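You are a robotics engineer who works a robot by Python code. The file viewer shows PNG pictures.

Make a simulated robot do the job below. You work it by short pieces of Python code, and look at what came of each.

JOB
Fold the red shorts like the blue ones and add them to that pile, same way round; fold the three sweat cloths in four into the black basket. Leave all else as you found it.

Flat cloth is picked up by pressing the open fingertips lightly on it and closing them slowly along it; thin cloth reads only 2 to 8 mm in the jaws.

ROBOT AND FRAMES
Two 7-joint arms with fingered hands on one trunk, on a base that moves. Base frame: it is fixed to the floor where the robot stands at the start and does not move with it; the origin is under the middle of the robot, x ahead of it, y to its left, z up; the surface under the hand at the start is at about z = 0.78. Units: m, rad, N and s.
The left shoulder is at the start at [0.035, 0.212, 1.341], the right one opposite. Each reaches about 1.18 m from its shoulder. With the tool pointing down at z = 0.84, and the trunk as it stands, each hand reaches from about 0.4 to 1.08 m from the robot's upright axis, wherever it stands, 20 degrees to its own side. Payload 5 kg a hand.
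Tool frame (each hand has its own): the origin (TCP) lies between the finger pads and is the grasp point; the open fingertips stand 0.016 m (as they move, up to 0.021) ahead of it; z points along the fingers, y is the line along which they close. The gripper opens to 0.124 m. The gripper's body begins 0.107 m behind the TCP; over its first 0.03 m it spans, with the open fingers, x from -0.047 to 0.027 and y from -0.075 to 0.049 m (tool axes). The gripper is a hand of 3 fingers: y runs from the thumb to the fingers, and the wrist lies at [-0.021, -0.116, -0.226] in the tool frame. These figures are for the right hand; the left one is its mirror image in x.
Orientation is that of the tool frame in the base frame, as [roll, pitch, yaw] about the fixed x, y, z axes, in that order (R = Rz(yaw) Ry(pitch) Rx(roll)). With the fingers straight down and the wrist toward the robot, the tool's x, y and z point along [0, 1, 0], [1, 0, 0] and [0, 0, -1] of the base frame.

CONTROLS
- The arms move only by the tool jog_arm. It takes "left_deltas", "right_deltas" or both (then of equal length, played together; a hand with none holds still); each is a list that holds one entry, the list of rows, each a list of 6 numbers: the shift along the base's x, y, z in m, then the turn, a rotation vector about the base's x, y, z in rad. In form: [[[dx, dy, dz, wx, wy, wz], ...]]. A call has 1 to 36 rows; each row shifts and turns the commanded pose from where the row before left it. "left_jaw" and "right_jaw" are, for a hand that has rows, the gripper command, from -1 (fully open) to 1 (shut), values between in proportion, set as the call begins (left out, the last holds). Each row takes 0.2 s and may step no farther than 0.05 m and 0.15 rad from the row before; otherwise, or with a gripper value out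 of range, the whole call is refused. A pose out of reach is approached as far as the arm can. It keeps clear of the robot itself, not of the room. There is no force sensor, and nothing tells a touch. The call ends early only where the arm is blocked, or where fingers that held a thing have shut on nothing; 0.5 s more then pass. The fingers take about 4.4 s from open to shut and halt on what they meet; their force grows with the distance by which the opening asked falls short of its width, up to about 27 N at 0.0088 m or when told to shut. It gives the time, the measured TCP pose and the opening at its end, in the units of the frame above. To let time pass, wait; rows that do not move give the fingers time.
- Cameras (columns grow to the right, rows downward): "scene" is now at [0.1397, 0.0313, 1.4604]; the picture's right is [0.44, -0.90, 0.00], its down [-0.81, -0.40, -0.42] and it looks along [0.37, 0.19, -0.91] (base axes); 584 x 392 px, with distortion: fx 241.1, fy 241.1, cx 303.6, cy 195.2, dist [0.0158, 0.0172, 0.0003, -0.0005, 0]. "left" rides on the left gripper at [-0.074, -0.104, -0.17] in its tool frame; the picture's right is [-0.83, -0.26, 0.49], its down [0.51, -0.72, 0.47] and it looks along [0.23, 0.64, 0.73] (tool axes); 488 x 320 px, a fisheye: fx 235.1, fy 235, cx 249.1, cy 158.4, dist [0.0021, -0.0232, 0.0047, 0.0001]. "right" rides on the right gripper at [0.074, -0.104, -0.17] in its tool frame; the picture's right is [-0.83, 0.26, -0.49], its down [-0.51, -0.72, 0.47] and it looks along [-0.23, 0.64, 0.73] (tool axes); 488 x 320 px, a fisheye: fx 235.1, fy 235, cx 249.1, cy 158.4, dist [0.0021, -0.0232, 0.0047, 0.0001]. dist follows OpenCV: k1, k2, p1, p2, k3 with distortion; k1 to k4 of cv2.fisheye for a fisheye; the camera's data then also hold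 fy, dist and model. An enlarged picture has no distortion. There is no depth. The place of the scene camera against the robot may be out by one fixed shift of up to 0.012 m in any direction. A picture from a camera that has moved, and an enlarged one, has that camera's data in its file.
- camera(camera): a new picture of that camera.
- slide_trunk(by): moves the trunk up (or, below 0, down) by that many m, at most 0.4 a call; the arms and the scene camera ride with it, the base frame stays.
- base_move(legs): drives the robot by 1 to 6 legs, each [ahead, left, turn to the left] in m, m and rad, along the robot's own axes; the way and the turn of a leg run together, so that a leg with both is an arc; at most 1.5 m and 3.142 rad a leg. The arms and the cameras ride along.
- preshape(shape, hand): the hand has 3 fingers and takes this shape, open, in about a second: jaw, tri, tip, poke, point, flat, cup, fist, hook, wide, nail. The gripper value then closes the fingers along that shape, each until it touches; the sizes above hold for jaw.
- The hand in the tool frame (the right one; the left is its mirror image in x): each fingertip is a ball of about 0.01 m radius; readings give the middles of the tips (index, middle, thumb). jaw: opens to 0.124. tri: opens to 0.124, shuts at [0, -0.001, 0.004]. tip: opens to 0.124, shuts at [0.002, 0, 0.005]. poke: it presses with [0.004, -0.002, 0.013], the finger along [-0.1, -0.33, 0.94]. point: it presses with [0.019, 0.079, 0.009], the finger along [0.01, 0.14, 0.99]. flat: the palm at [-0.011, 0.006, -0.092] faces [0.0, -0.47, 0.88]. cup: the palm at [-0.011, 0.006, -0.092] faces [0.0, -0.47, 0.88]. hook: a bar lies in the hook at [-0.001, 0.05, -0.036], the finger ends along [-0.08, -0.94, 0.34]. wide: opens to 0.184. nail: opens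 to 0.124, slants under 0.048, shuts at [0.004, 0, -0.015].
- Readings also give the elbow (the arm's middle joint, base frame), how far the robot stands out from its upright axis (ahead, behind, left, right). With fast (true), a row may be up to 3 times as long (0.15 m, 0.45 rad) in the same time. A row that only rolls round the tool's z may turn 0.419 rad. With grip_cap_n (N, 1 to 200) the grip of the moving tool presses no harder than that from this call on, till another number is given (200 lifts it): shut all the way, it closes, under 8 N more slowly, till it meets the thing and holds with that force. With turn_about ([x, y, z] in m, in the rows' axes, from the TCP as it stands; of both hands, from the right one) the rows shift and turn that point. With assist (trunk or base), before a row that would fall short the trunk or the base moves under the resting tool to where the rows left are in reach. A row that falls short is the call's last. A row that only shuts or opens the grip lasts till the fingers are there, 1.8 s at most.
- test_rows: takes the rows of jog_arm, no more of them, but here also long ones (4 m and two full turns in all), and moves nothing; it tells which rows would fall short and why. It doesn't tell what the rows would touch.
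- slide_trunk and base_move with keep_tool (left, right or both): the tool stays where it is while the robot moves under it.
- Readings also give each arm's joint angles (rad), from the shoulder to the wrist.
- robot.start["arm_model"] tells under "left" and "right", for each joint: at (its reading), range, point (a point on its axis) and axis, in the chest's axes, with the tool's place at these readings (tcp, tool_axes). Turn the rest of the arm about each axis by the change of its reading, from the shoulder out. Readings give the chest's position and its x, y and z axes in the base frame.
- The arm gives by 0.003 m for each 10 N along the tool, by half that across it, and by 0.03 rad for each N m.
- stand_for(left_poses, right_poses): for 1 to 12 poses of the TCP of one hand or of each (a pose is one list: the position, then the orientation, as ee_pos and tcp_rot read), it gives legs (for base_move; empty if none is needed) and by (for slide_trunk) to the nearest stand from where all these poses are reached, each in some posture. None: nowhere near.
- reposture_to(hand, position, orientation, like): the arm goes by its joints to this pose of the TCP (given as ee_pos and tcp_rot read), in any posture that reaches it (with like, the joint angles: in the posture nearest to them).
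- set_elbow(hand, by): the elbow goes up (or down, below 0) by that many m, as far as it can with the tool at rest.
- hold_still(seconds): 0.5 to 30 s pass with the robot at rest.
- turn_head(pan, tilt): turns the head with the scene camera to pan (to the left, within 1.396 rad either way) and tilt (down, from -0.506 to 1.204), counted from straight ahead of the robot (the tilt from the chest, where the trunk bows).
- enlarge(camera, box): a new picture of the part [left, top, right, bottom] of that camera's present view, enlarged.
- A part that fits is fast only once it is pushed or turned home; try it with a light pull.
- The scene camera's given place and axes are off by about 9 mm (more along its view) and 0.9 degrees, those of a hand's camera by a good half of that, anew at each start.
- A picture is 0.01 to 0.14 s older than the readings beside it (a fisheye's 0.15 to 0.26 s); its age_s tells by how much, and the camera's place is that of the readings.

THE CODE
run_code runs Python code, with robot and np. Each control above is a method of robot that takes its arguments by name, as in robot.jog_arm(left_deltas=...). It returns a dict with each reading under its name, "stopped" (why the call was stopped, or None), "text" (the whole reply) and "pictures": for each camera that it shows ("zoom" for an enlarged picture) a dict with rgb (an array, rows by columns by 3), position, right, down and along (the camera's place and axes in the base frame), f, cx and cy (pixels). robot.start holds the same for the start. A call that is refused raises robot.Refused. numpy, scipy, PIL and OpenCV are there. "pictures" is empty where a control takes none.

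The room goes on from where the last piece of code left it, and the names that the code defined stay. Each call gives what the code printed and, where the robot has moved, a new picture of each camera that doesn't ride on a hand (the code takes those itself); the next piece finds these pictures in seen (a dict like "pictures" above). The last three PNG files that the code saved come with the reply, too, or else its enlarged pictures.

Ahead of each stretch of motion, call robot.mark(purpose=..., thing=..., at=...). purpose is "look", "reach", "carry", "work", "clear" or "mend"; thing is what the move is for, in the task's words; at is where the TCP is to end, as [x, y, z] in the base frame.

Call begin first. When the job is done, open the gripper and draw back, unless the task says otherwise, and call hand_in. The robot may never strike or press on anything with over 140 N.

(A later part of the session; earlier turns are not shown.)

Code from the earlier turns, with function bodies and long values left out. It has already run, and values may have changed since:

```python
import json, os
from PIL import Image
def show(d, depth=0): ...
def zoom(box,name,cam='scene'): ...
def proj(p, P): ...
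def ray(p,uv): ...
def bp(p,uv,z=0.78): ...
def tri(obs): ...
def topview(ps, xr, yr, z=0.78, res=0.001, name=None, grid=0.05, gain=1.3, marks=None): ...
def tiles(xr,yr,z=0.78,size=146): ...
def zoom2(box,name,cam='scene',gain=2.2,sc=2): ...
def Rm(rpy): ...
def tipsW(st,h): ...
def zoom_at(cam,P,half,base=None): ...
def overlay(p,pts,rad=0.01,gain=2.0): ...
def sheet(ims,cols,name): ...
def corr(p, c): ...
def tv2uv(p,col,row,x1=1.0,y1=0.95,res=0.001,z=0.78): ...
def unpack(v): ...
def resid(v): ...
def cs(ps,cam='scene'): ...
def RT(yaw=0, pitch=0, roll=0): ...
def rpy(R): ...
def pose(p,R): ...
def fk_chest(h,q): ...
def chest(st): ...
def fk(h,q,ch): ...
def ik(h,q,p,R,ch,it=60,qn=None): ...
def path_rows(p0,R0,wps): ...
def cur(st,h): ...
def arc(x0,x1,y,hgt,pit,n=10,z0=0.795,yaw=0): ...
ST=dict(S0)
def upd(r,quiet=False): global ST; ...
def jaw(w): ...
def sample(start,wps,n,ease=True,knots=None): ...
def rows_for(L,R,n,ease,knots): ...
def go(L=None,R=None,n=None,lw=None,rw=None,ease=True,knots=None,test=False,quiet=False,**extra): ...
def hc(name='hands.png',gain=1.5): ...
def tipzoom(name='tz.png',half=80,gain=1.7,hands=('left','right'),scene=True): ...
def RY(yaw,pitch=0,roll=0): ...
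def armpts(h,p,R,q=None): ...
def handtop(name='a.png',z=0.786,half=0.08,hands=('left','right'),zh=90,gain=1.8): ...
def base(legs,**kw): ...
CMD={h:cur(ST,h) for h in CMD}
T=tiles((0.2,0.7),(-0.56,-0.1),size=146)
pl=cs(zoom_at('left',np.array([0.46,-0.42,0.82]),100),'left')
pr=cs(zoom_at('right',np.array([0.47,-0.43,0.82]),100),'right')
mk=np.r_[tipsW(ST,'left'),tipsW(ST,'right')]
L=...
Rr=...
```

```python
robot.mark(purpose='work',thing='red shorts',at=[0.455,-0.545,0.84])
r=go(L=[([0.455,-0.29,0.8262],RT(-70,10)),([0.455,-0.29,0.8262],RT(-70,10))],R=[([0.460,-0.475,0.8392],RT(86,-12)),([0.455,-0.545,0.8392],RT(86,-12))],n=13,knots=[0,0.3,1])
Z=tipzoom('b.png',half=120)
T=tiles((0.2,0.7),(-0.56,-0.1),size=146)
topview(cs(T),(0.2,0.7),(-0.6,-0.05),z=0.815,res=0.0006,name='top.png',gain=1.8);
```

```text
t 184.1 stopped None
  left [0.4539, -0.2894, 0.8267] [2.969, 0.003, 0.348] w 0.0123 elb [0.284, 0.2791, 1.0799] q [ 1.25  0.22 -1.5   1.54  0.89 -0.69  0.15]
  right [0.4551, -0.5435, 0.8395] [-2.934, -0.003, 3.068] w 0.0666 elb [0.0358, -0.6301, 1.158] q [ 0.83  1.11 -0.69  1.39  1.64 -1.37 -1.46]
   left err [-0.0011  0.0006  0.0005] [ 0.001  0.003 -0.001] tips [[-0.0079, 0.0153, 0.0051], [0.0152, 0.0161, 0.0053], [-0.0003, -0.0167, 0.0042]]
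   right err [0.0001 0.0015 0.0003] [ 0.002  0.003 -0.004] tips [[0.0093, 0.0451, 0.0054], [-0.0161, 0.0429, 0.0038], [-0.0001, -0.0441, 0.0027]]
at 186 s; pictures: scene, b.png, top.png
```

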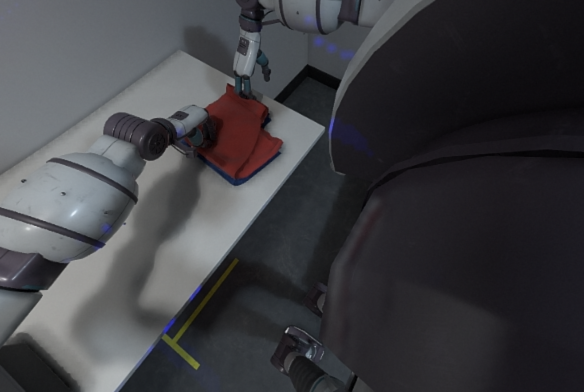

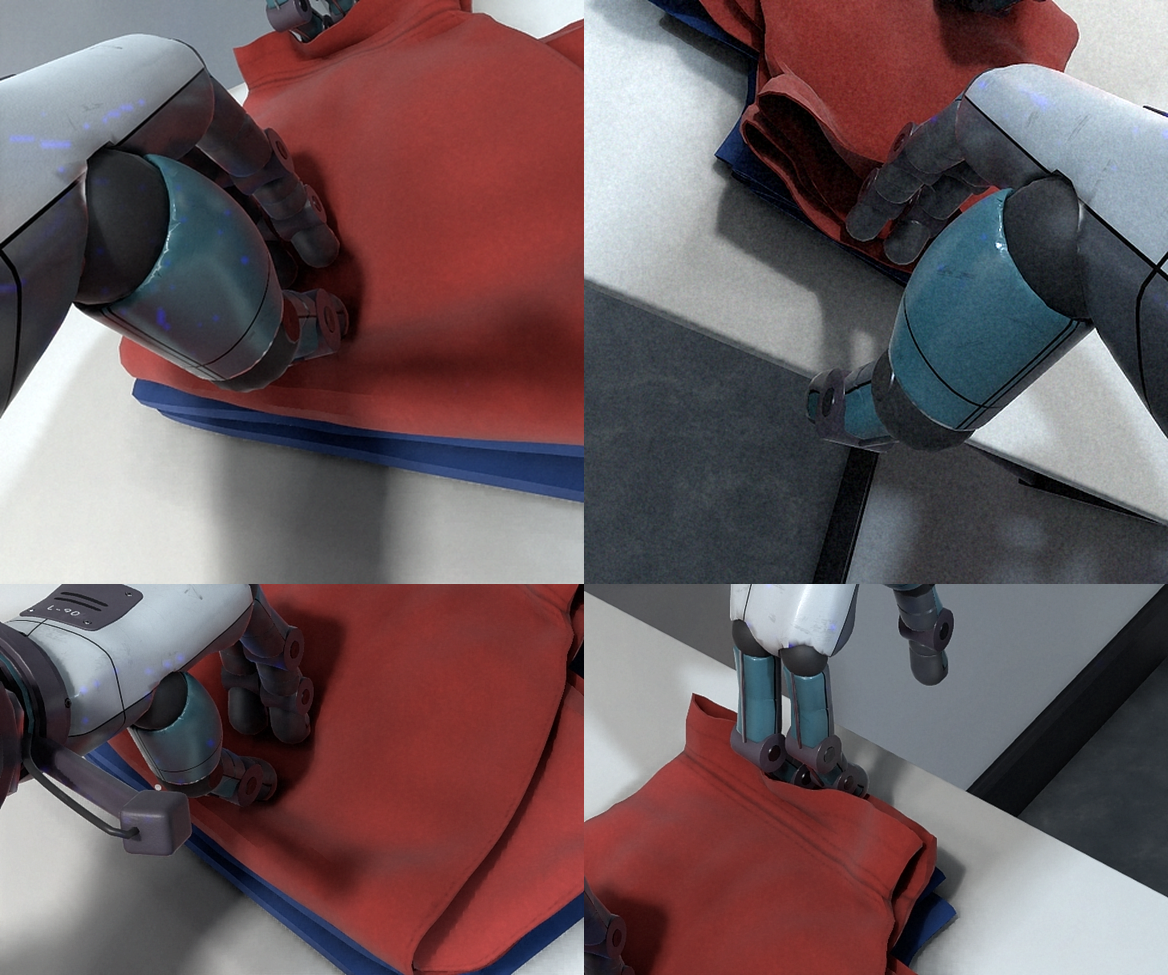

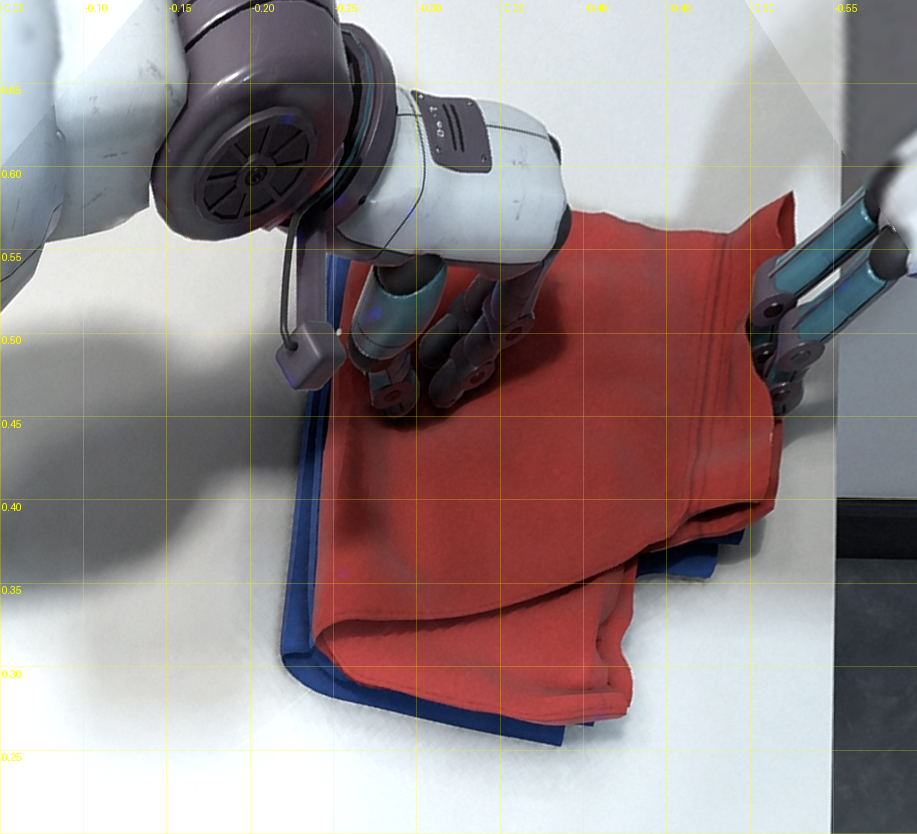

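```python
robot.mark(purpose='clear',thing='red shorts',at=[0.44,-0.56,0.93])
L=[([0.455,-0.29,0.8265],RT(-70,10)),([0.455,-0.288,0.86],RT(-70,10)),([0.46,-0.15,0.93],RT(-55,5))]
Rr=[([0.453,-0.585,0.841],RT(86,-12)),([0.45,-0.597,0.875],RT(82,-10)),([0.44,-0.575,0.93],RT(65,-5))]
r=go(L=L,R=Rr,n=14,knots=[0,0.28,0.5,1],lw=0.04)
H=hc(gain=2.0)
T=tiles((0.2,0.7),(-0.56,-0.1),size=110)
topview(cs(T),(0.2,0.7),(-0.6,-0.05),z=0.815,res=0.0006,name='top.png',gain=1.8);
```

```text
t 189.7 stopped None
  left [0.4594, -0.1488, 0.9294] [3.056, 0.003, 0.611] w 0.0411 elb [0.2721, 0.3969, 1.1251] q [ 1.31  0.47 -1.38  1.88  0.8  -0.98  0.47]
  right [0.4398, -0.5743, 0.9295] [-3.049, 0.004, 2.702] w 0.0648 elb [-0.021, -0.6679, 1.2241] q [ 0.73  1.3  -0.58  1.5   1.85 -1.2  -1.18]
   left err [-0.0006  0.0012 -0.0006] [-0.     0.003  0.   ] tips [[-0.0079, 0.0302, 0.0051], [0.015, 0.0305, 0.005], [-0.0007, -0.0295, 0.0028]]
   right err [-0.0002  0.0007 -0.0005] [-0.007 -0.001 -0.003] tips [[0.0087, 0.0419, 0.0044], [-0.0161, 0.0429, 0.0038], [-0.0001, -0.0441, 0.0027]]
at 190 s; pictures: scene, hands.png, top.png
```

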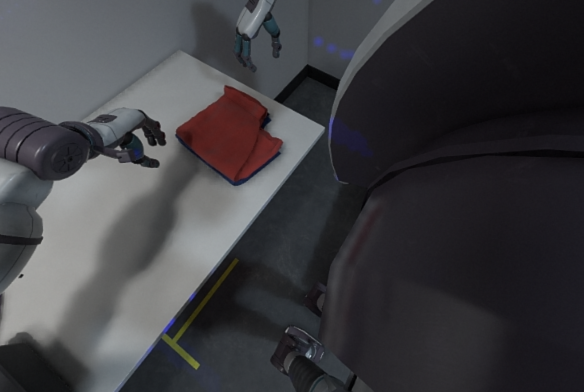

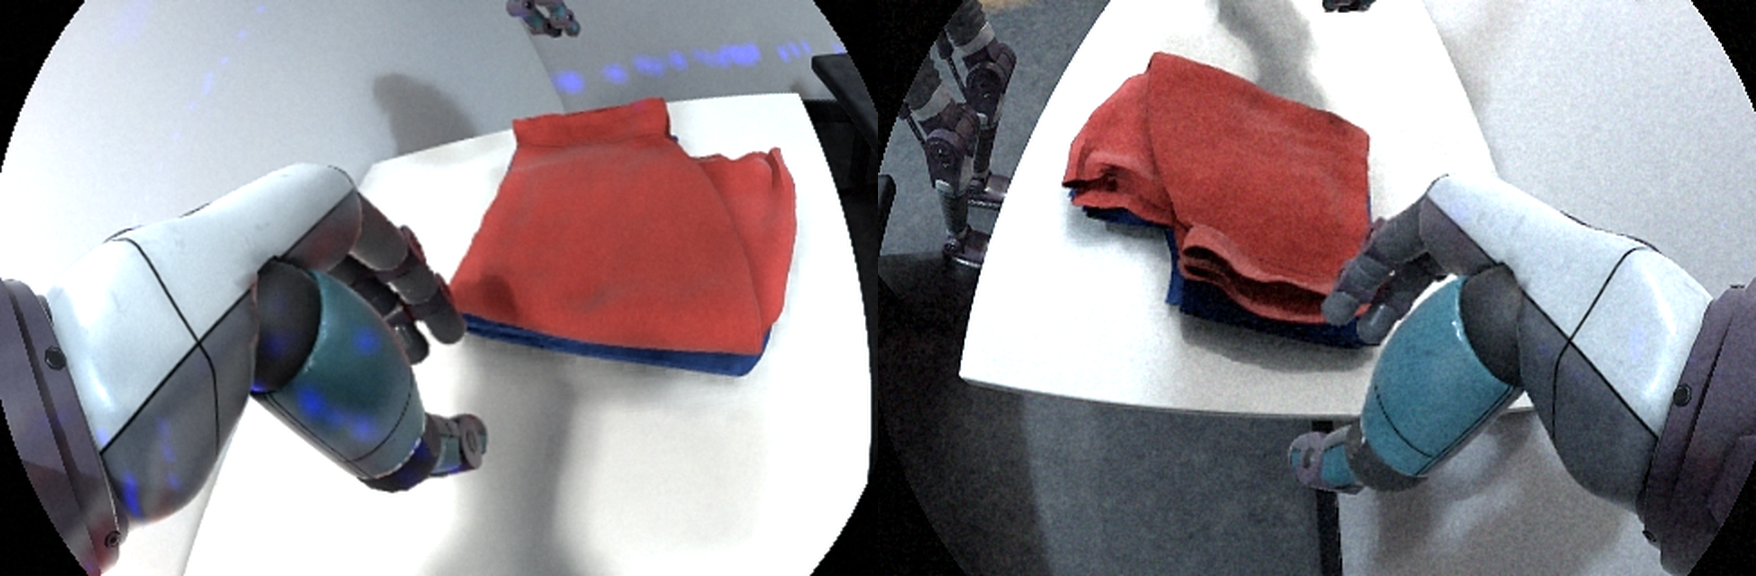

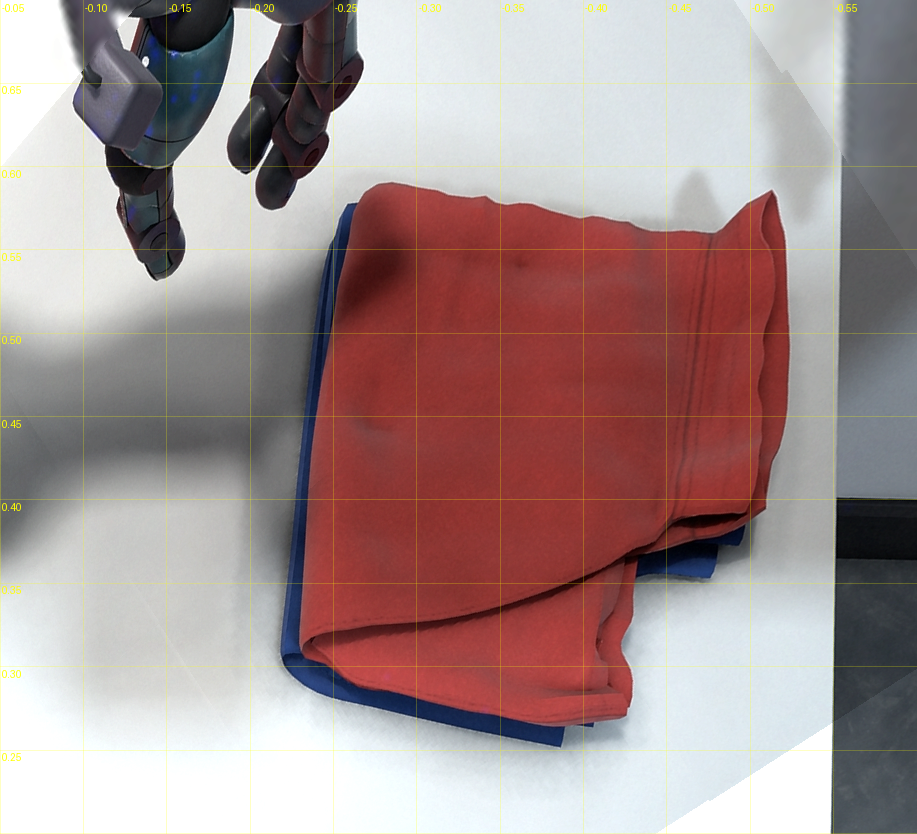

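```python
robot.mark(purpose='work',thing='red shorts',at=[0.468,-0.484,0.825])
L=[([0.45,-0.02,0.945],RT(-32,2)),([0.43,0.12,0.95],RT(-8,0)),([0.42,0.17,0.95],RT(0,0))]
Rr=[([0.455,-0.51,0.92],RT(30,-2)),([0.467,-0.478,0.875],RT(0,0)),([0.468,-0.485,0.8255],RT(-4,0))]
r=go(L=L,R=Rr,n=15,knots=[0,0.36,0.7,1],rw=0.112)
Z=tipzoom('b.png',half=120,hands=('right',))
r=go(R=[([0.466,-0.485,0.865],RT(-4,0)),([0.45,-0.36,0.93],RT(0,0)),([0.42,-0.10,0.95],RT(0,0))],n=15,rw=0.045,quiet=True)
T=tiles((0.2,0.7),(-0.56,-0.1),size=110)
topview(cs(T),(0.2,0.7),(-0.6,-0.05),z=0.815,res=0.0006,name='top.png',gain=1.8);
H=hc(gain=2.0)
```

```text
t 193.2 stopped None
  left [0.4189, 0.171, 0.9492] [-3.141, 0.005, 1.567] w 0.0411 elb [0.113, 0.5931, 1.161] q [ 1.12  0.99 -1.18  2.28  0.53 -1.4   1.23]
  right [0.4673, -0.4836, 0.8251] [3.14, -0.002, 1.505] w 0.1101 elb [-0.0412, -0.6581, 1.182] q [ 0.53  1.25 -0.66  1.83  0.7  -0.78  0.77]
   left err [-0.0011  0.001  -0.0008] [-0.005  0.001 -0.004] tips [[-0.0079, 0.0302, 0.0051], [0.015, 0.0305, 0.005], [-0.0007, -0.0295, 0.0028]]
   right err [-0.0007  0.0014 -0.0004] [ 0.002 -0.002  0.004] tips [[0.008, 0.0662, 0.0056], [-0.0167, 0.0659, 0.0037], [0.0003, -0.0669, 0.0031]]
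at 197 s; pictures: scene, b.png, top.png, hands.png
```

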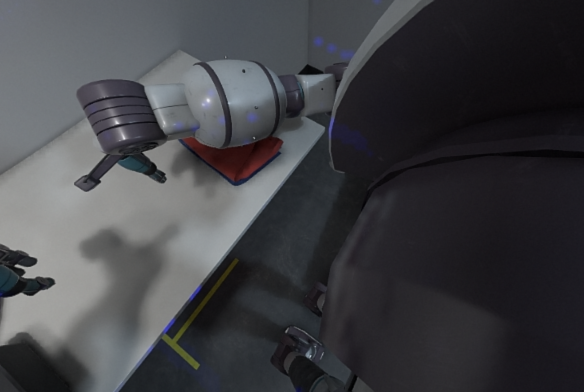

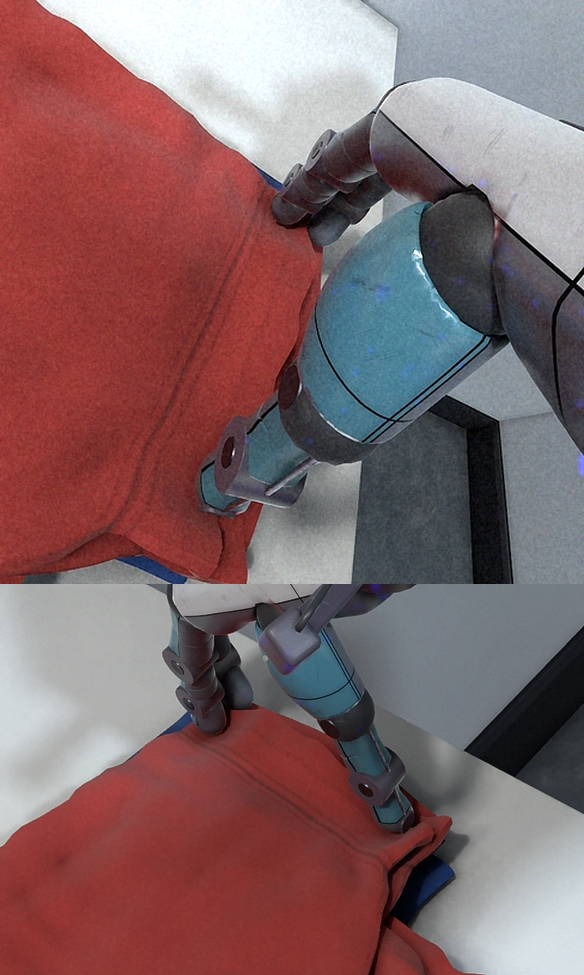

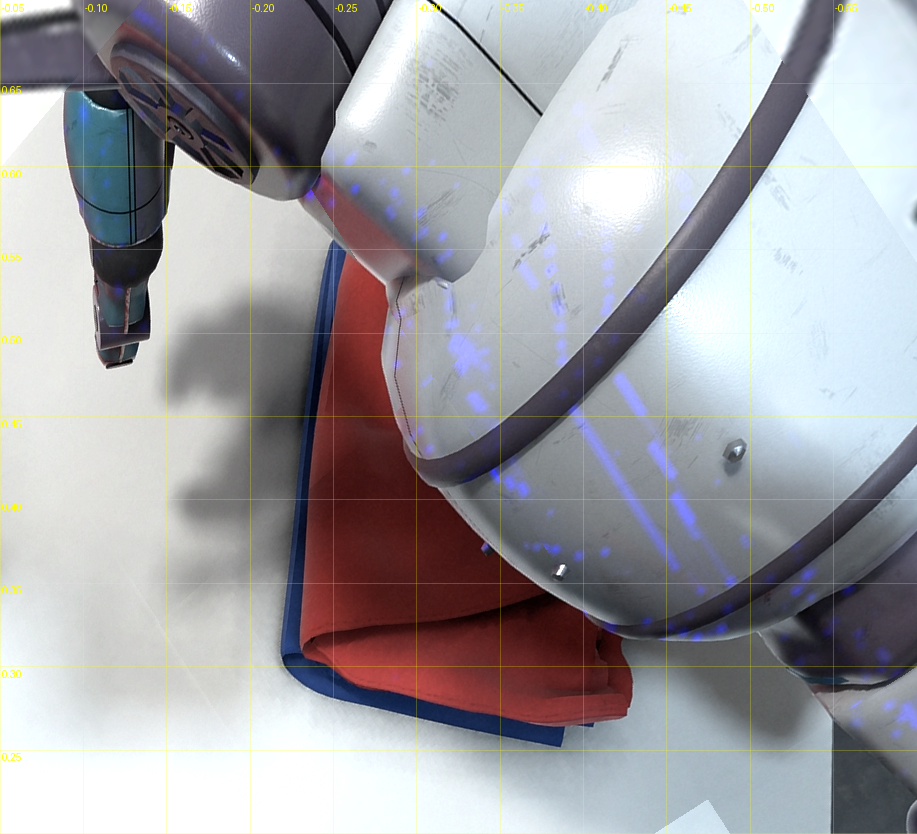

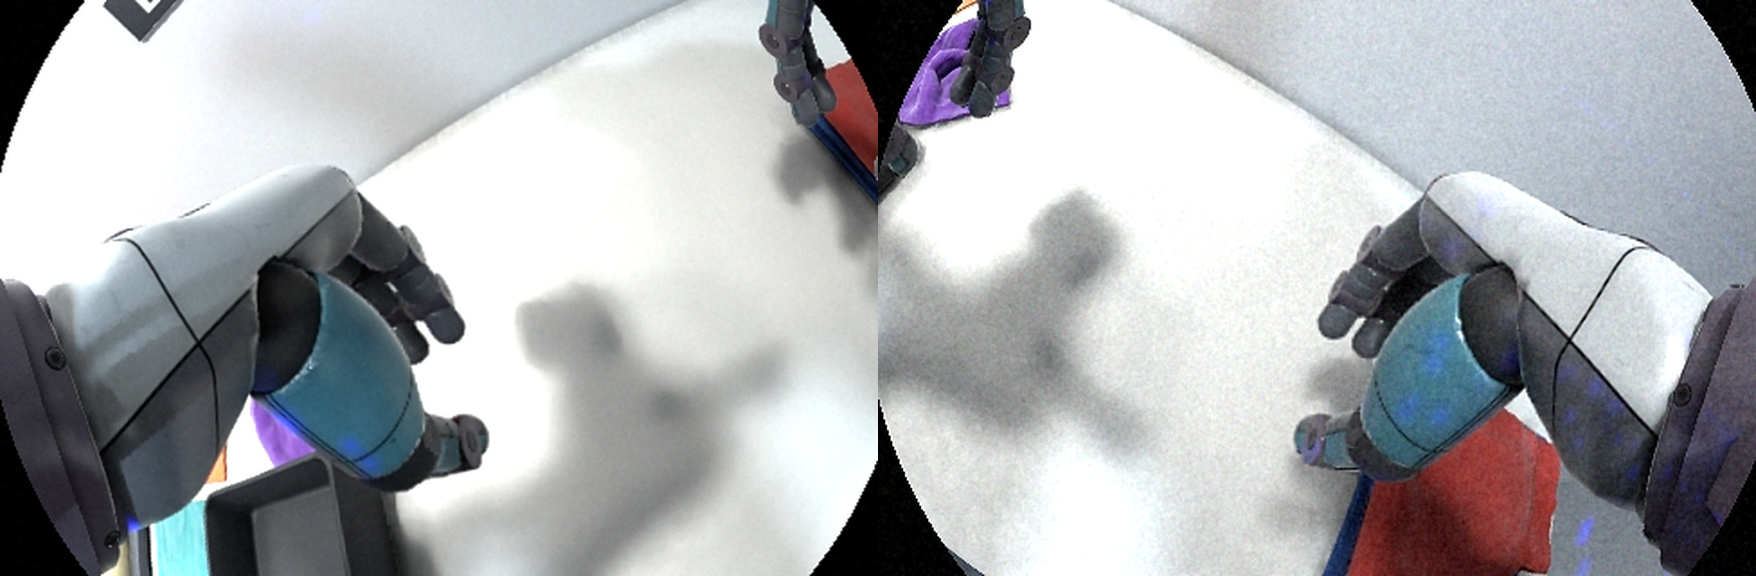

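```python
robot.mark(purpose='reach',thing='sweat cloths',at=[0.42,0.85,0.95])
r=upd(robot.turn_head(pan=0.459,tilt=1.14),quiet=True)
T3=tiles((0.2,0.8),(-0.56,0.95),size=146)
topview(cs(T3),(0.15,0.95),(-0.6,1.05),z=0.783,name='a.png',gain=1.4);
print(ST['stands out'],ST['left_elbow'],ST['right_elbow'])
```

```text
[0.65, 0.26, 0.68, 0.59] [0.114, 0.593, 1.1599] [0.1188, -0.4961, 1.031]
at 199 s; pictures: scene, a.png
```

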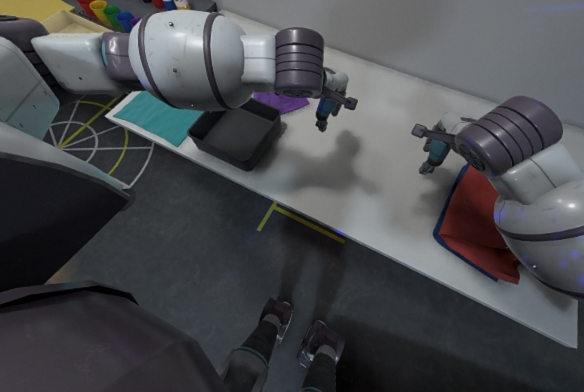

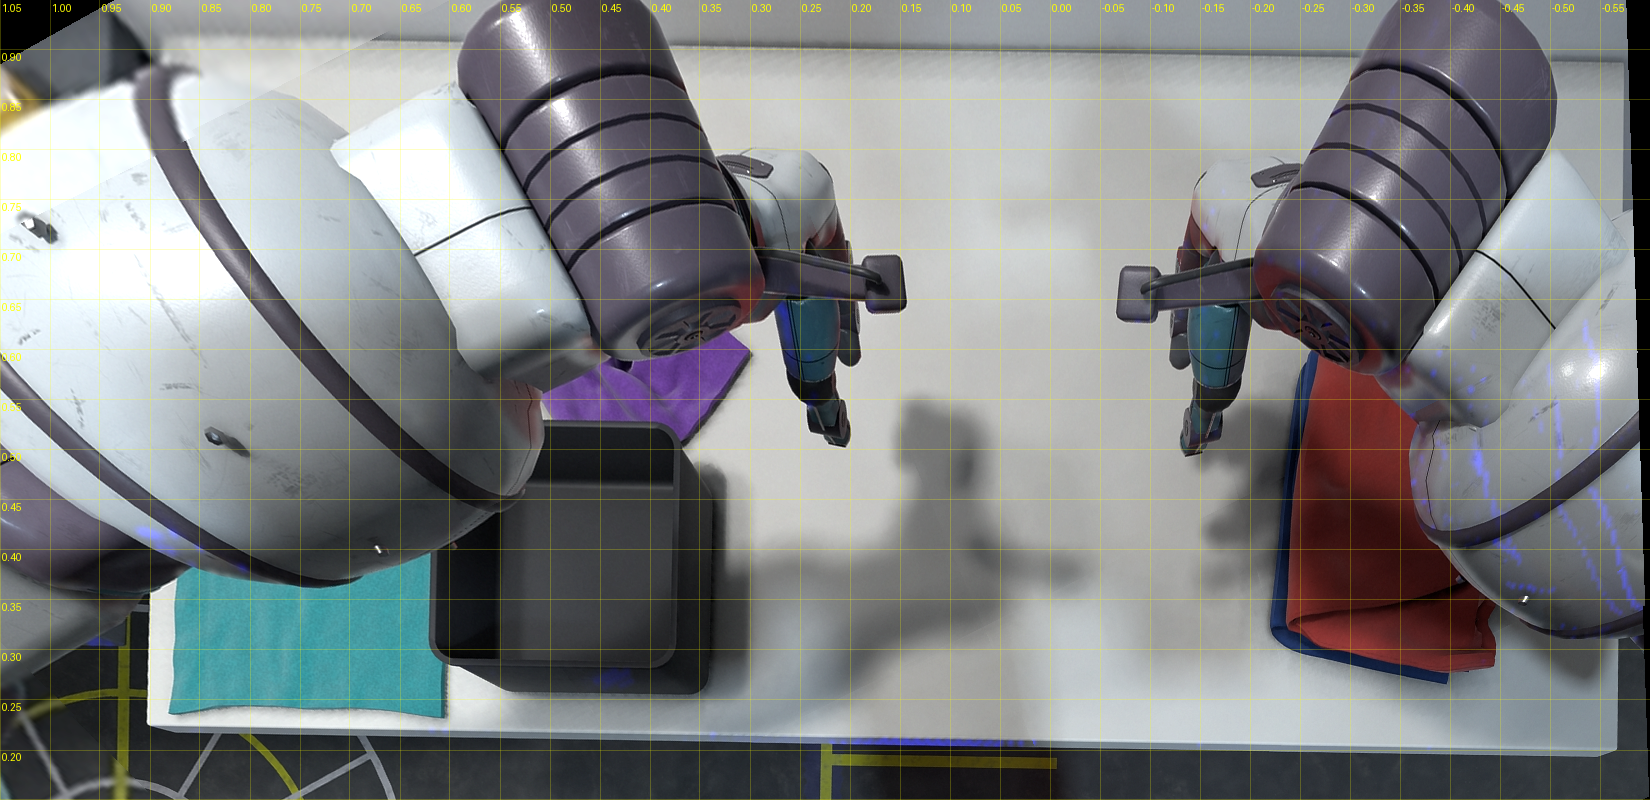

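```python
r=base([[0,0.68,0]])
T4=tiles((0.2,0.92),(0.2,1.0),size=110)
topview(cs(T4),(0.18,0.95),(0.15,1.1),z=0.783,res=0.0007,name='a.png',gain=1.4);
H=hc()
```

```text
t 205.1 stopped None
  left [0.4174, 0.8447, 0.9494] [-3.14, 0.005, 1.569] w 0.0411 elb [0.111, 1.2659, 1.1599] q [ 1.12  0.99 -1.18  2.28  0.54 -1.4   1.23]
  right [0.4187, 0.5753, 0.9494] [3.14, 0.004, 1.574] w 0.0444 elb [0.1191, 0.1771, 1.031] q [ 0.85  0.69 -0.87  2.26  0.37 -1.66  1.04]
base [-0.1539, 0.6745, 0.002]
at 205 s; pictures: scene, a.png, hands.png
```

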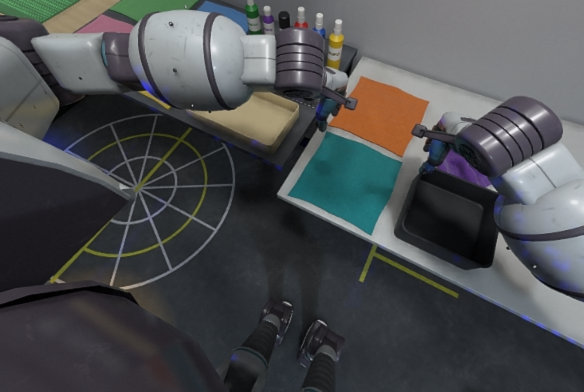

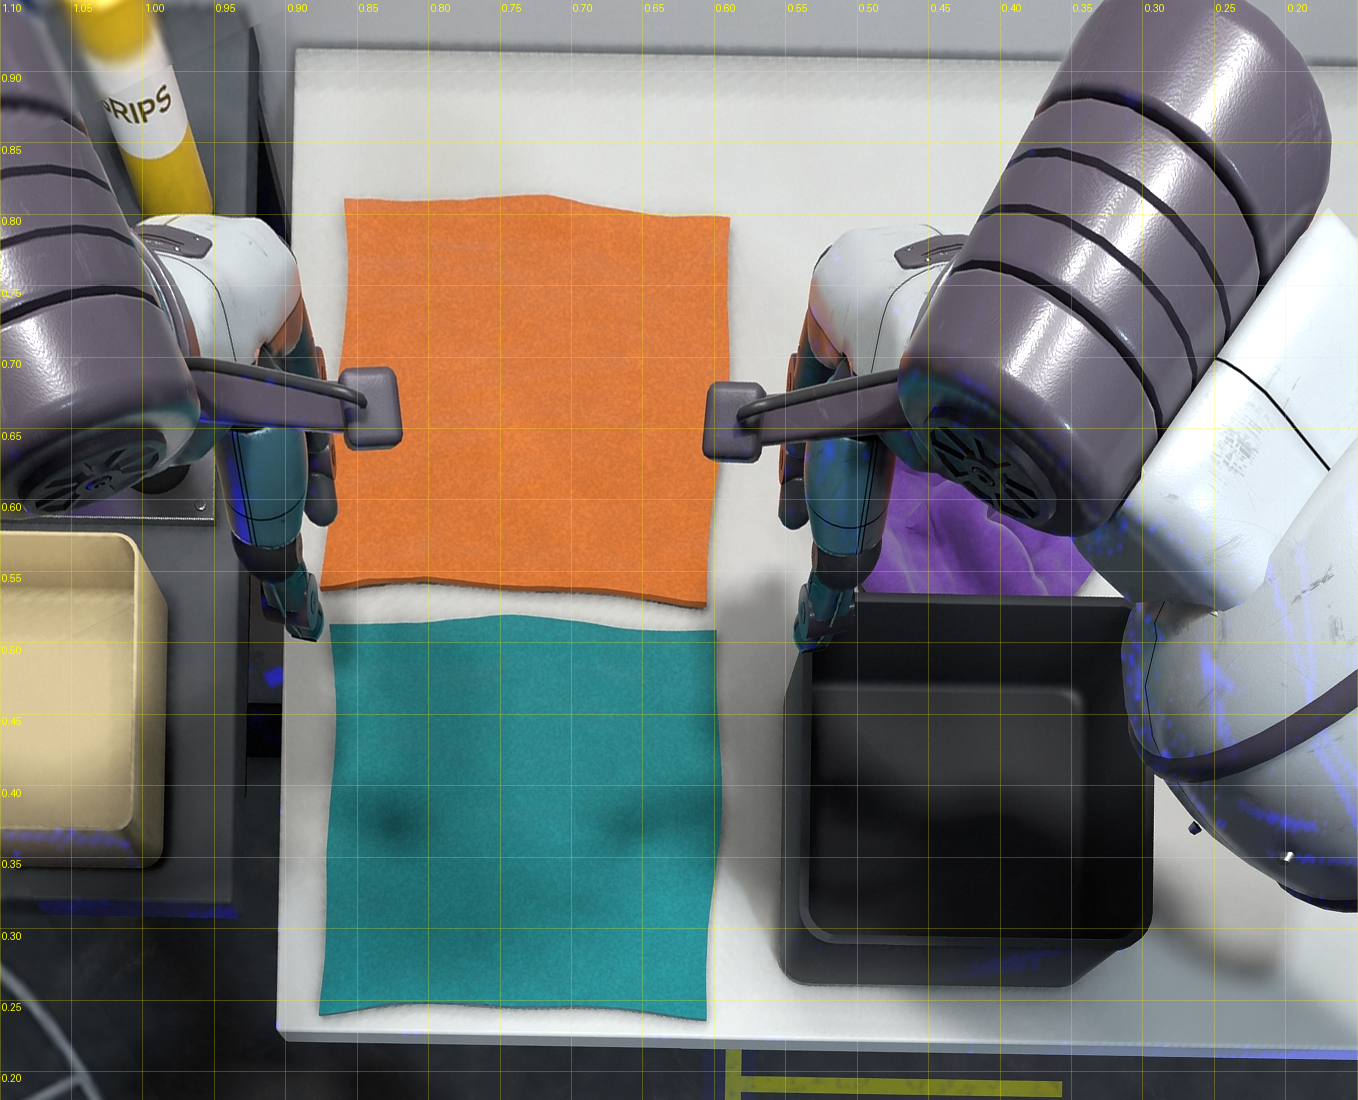

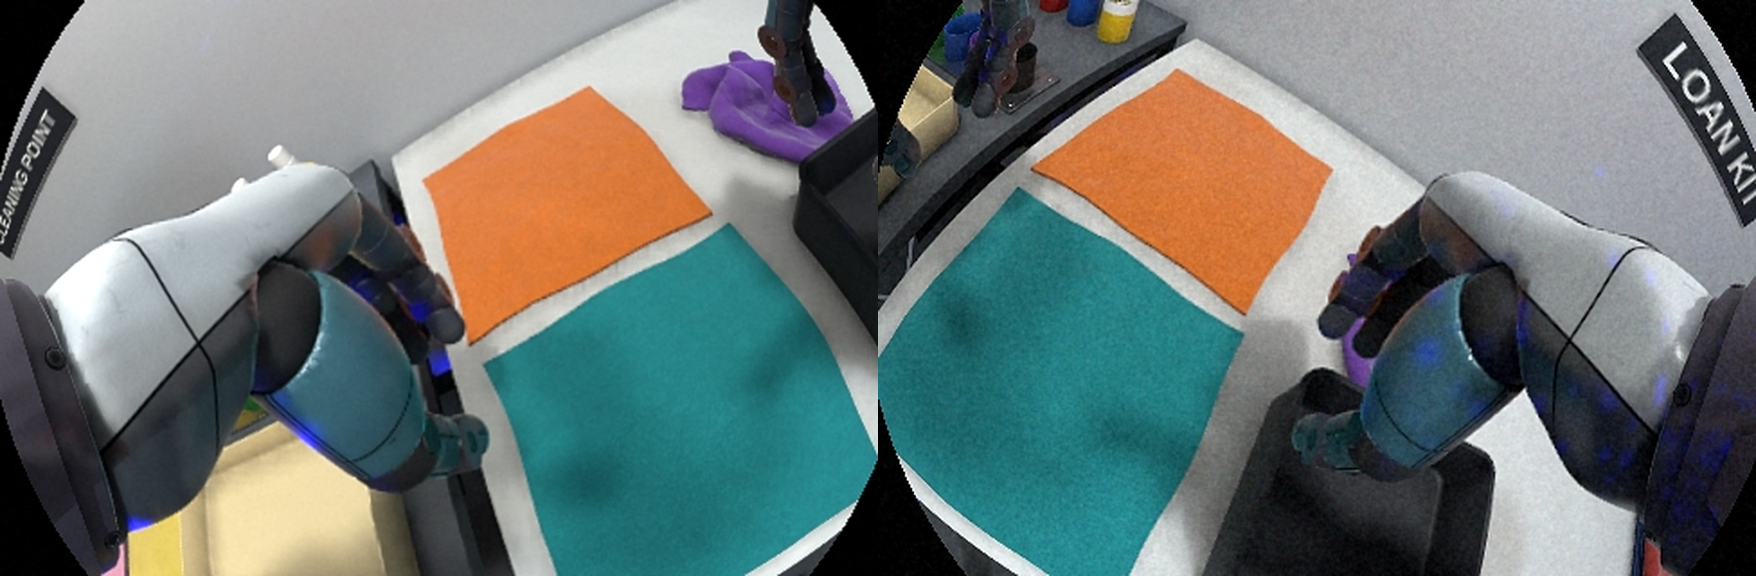

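```python
p1=cs(zoom_at('left',np.array([0.53,0.66,0.783]),40),'left'); p2=cs(zoom_at('left',np.array([0.6,0.45,0.8]),50),'left')
sheet([Image.fromarray(np.clip(p['rgb']*1.5,0,255).astype(np.uint8)).resize((800,800),Image.LANCZOS) for p in[p1,p2]],2,'c.png')
topview(cs(H['left'],'left'),(0.2,0.85),(0.5,0.95),z=0.781,res=0.0008,name='a.png',gain=1.5)
topview(cs(H['right'],'right'),(0.2,0.85),(0.5,0.95),z=0.781,res=0.0008,name='b.png',gain=1.5)
topview(cs(T4),(0.2,0.85),(0.5,0.95),z=0.781,res=0.0008,name='d.png',gain=1.5)
sheet([Image.open('a.png'),Image.open('b.png'),Image.open('d.png')],3,'a.png'); os.remove('b.png'); os.remove('d.png')
```

```text
at 205 s; pictures: c.png, a.png
```

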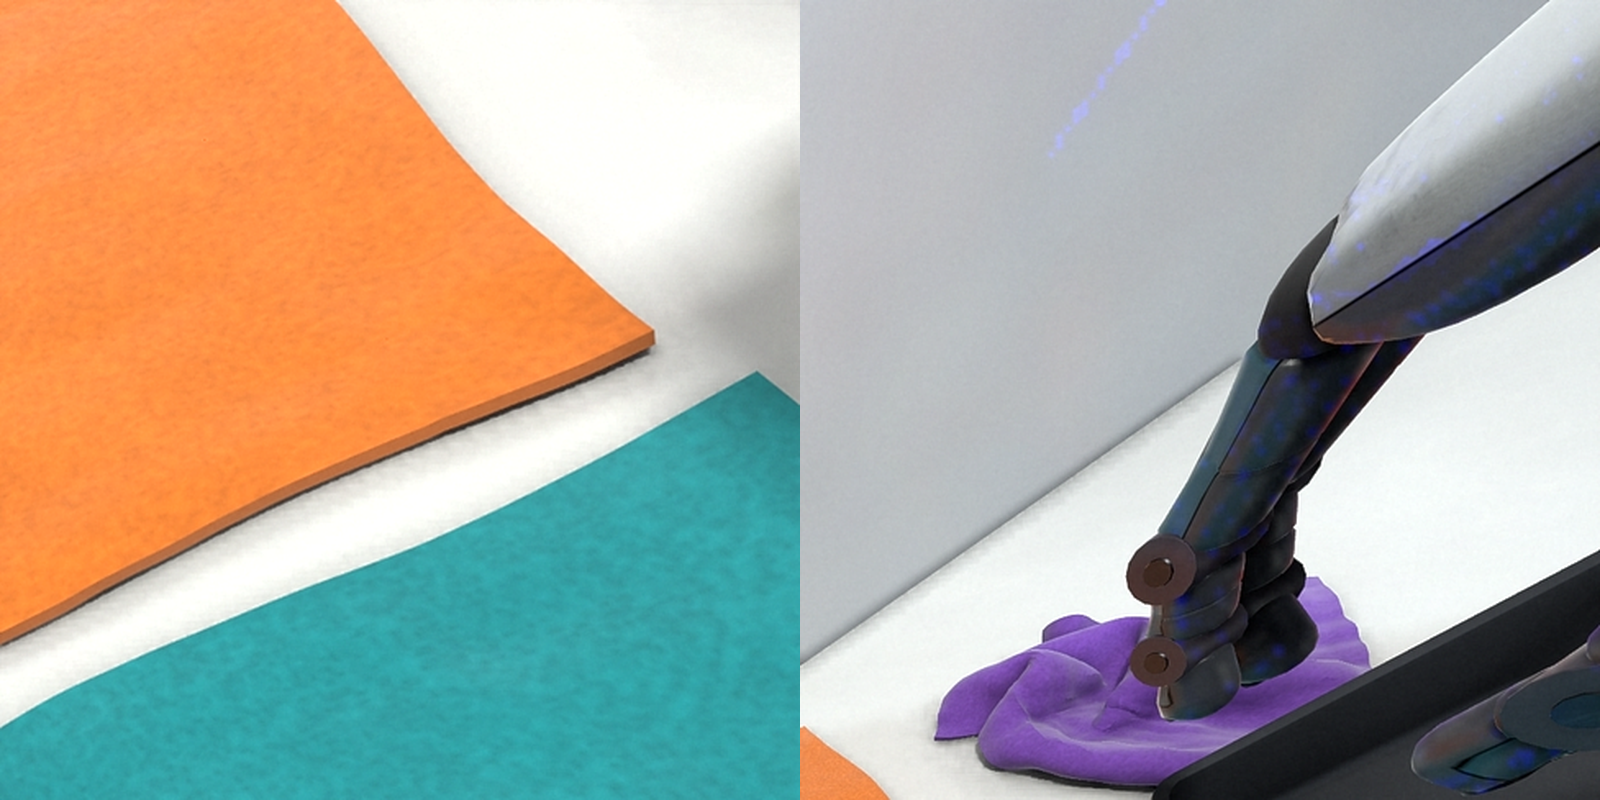

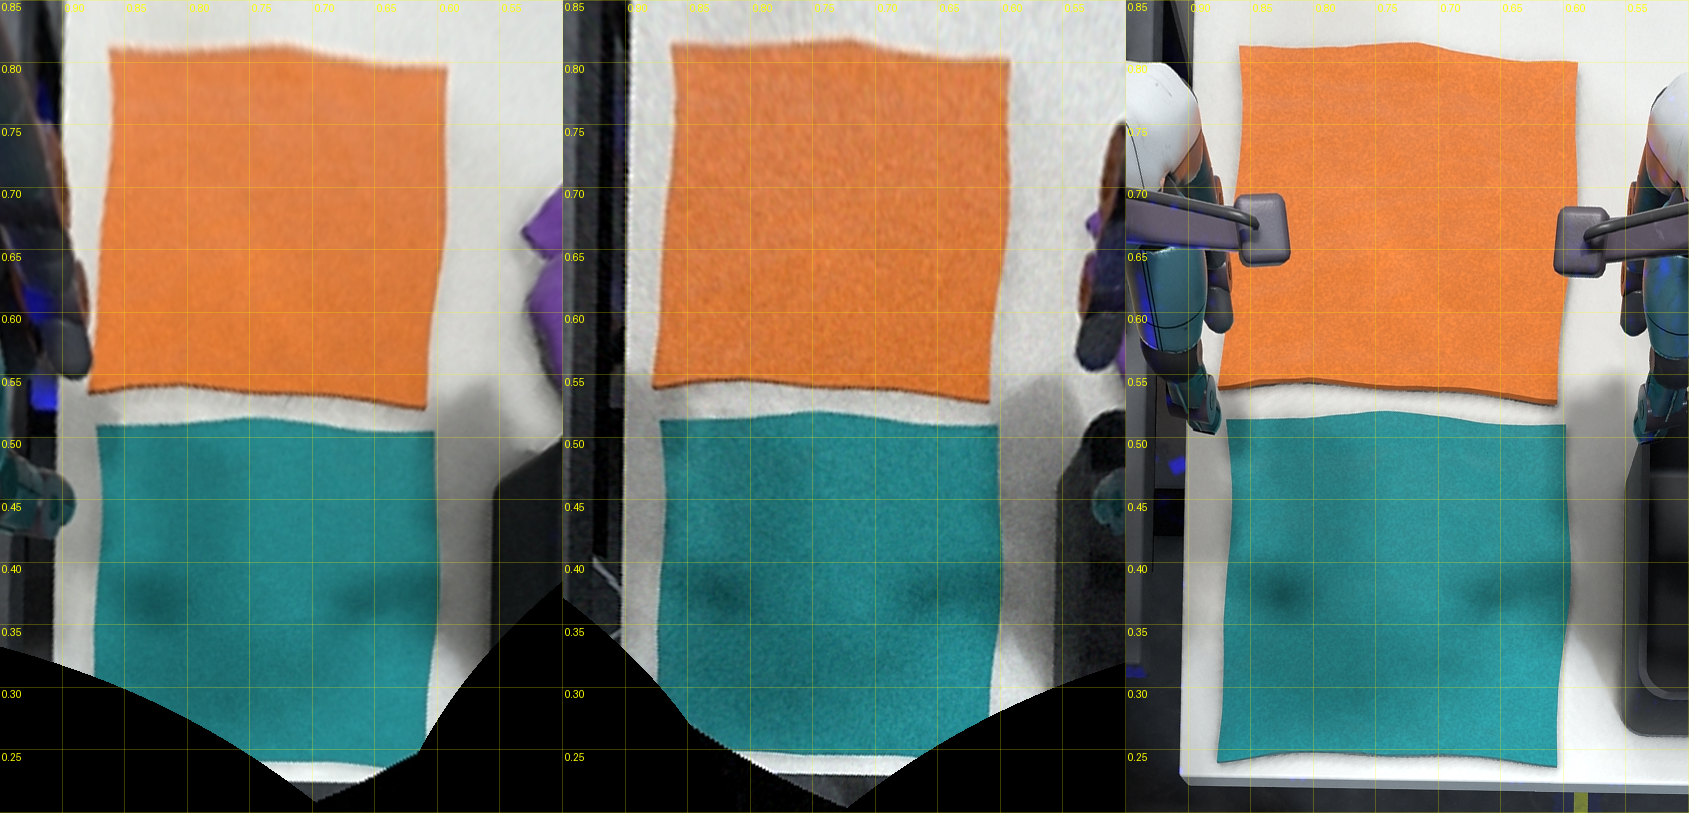

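```python
robot.mark(purpose='reach',thing='teal sweat cloth',at=[0.375,0.845,0.795])
L=[([0.385,0.845,0.87],RT(0,-0.8)),([0.375,0.845,0.812],RT(0,-0.8))]
Rr=[([0.387,0.620,0.885],RT(0,0.3)),([0.376,0.624,0.814],RT(0,0.3))]
r=go(L=L,R=Rr,n=9,lw=0.042,rw=0.042,quiet=True)
t0={h:np.array(ST[h+'_fingertips']) for h in CMD}
handtop('a.png',z=0.783,half=0.16,zh=130)
r=go(L=[([0.375,0.845,0.792],RT(0,-0.8))],R=[([0.376,0.624,0.7935],RT(0,0.3))],n=3)
for h in CMD: print(np.array(r[h+'_fingertips'])-t0[h])
Z=tipzoom('b.png',half=75)
```

```text
t 208.4 stopped None
  left [0.3748, 0.8445, 0.7949] [-3.131, 0.0, 1.571] w 0.0429 elb [0.072, 1.257, 1.1052] q [ 0.91  0.96 -1.31  2.17  0.24 -1.23  1.33]
  right [0.3762, 0.6251, 0.7971] [3.129, 0.0, 1.574] w 0.0429 elb [0.065, 0.2069, 0.975] q [ 0.68  0.62 -1.05  2.12  0.07 -1.46  1.14]
   left err [-0.0002 -0.0005  0.0029] [ 0.    -0.003  0.   ] tips [[-0.0093, 0.0306, 0.0045], [0.0148, 0.0306, 0.0041], [-0.0002, -0.0306, 0.0027]]
   right err [0.0002 0.0011 0.0036] [ 0.    -0.007  0.003] tips [[0.008, 0.0309, 0.0047], [-0.0163, 0.0302, 0.0041], [-0.0002, -0.0326, 0.0029]]
[[-0.001  -0.0011 -0.0004]
 [-0.0003 -0.0004  0.    ]
 [ 0.      0.      0.    ]]
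[[ 0.      0.      0.    ]
 [-0.0004 -0.0005 -0.0005]
 [ 0.0002 -0.0012 -0.0006]]
at 208 s; pictures: scene, a.png, b.png
```

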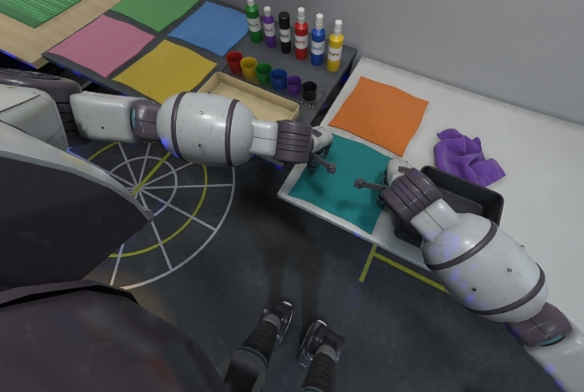

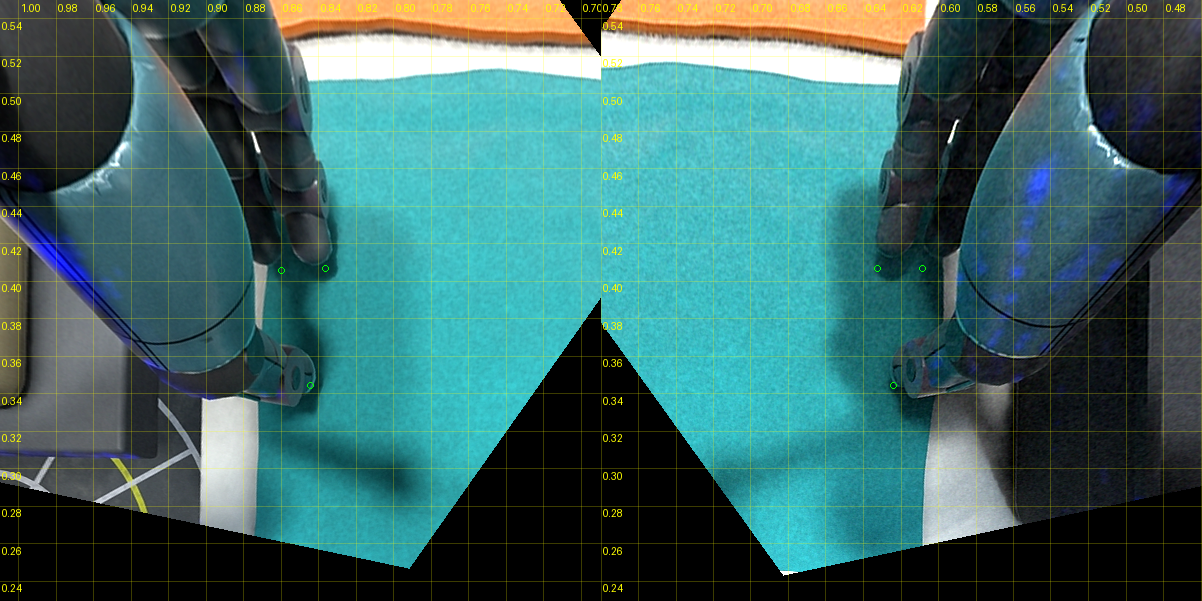

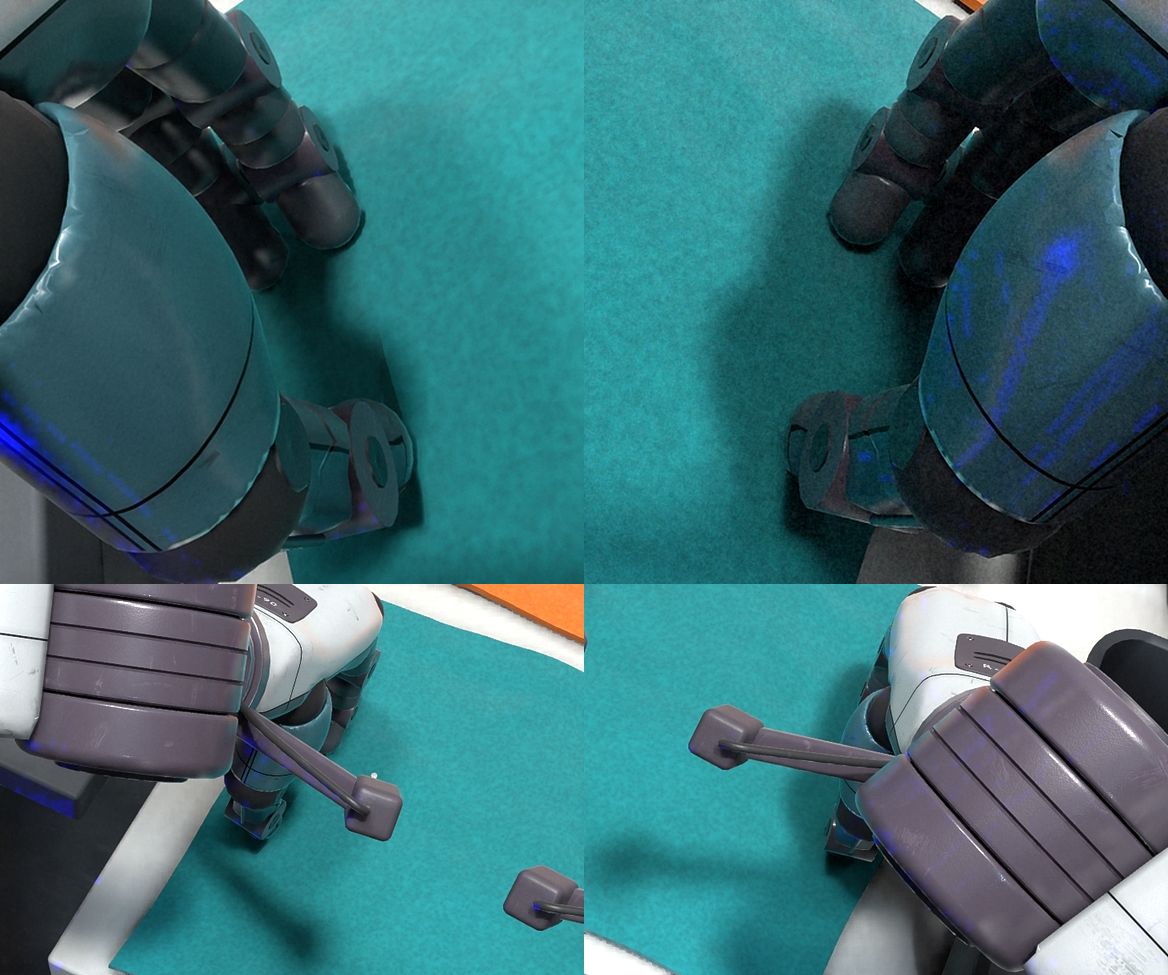

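```python
TP=tiles((0.46,0.76),(0.27,0.57),size=98)
topview(cs(TP),(0.44,0.78),(0.25,0.59),z=0.79,res=0.0004,name='purple.png',grid=0.02,gain=1.7);
robot.mark(purpose='work',thing='teal sweat cloth',at=[0.42,0.845,0.928])
r=go(L=[([0.375,0.845,0.792],RT(0,0.7))],R=[([0.376,0.624,0.7935],RT(0,0.8))],n=1,quiet=True)
r=go(L=[([0.375,0.845,0.792],RT(0,0.7))],R=[([0.376,0.624,0.7935],RT(0,0.8))],n=8,lw=0,rw=0)
Z=tipzoom('a.png',half=90)
```

```text
t 212.8 stopped None
  left [0.3742, 0.8435, 0.7963] [3.131, 0.003, 1.571] w 0.0 elb [0.0692, 1.2581, 1.1037] q [ 0.9   0.96 -1.31  2.17  0.21 -1.23  1.35]
  right [0.376, 0.6258, 0.7981] [3.126, -0.003, 1.574] w 0.0 elb [0.065, 0.2069, 0.975] q [ 0.68  0.62 -1.05  2.13  0.07 -1.46  1.15]
   left err [-0.0008 -0.0015  0.0043] [-0.003  0.002  0.   ] tips [[-0.0084, 0.0023, 0.0044], [0.0158, 0.0017, 0.0036], [0.0, -0.0148, 0.0033]]
   right err [0.     0.0018 0.0046] [ 0.003 -0.002  0.003] tips [[0.0087, 0.0045, 0.0047], [-0.0155, 0.0037, 0.0052], [-0.0013, -0.0149, 0.005]]
at 213 s; pictures: scene, purple.png, a.png
```

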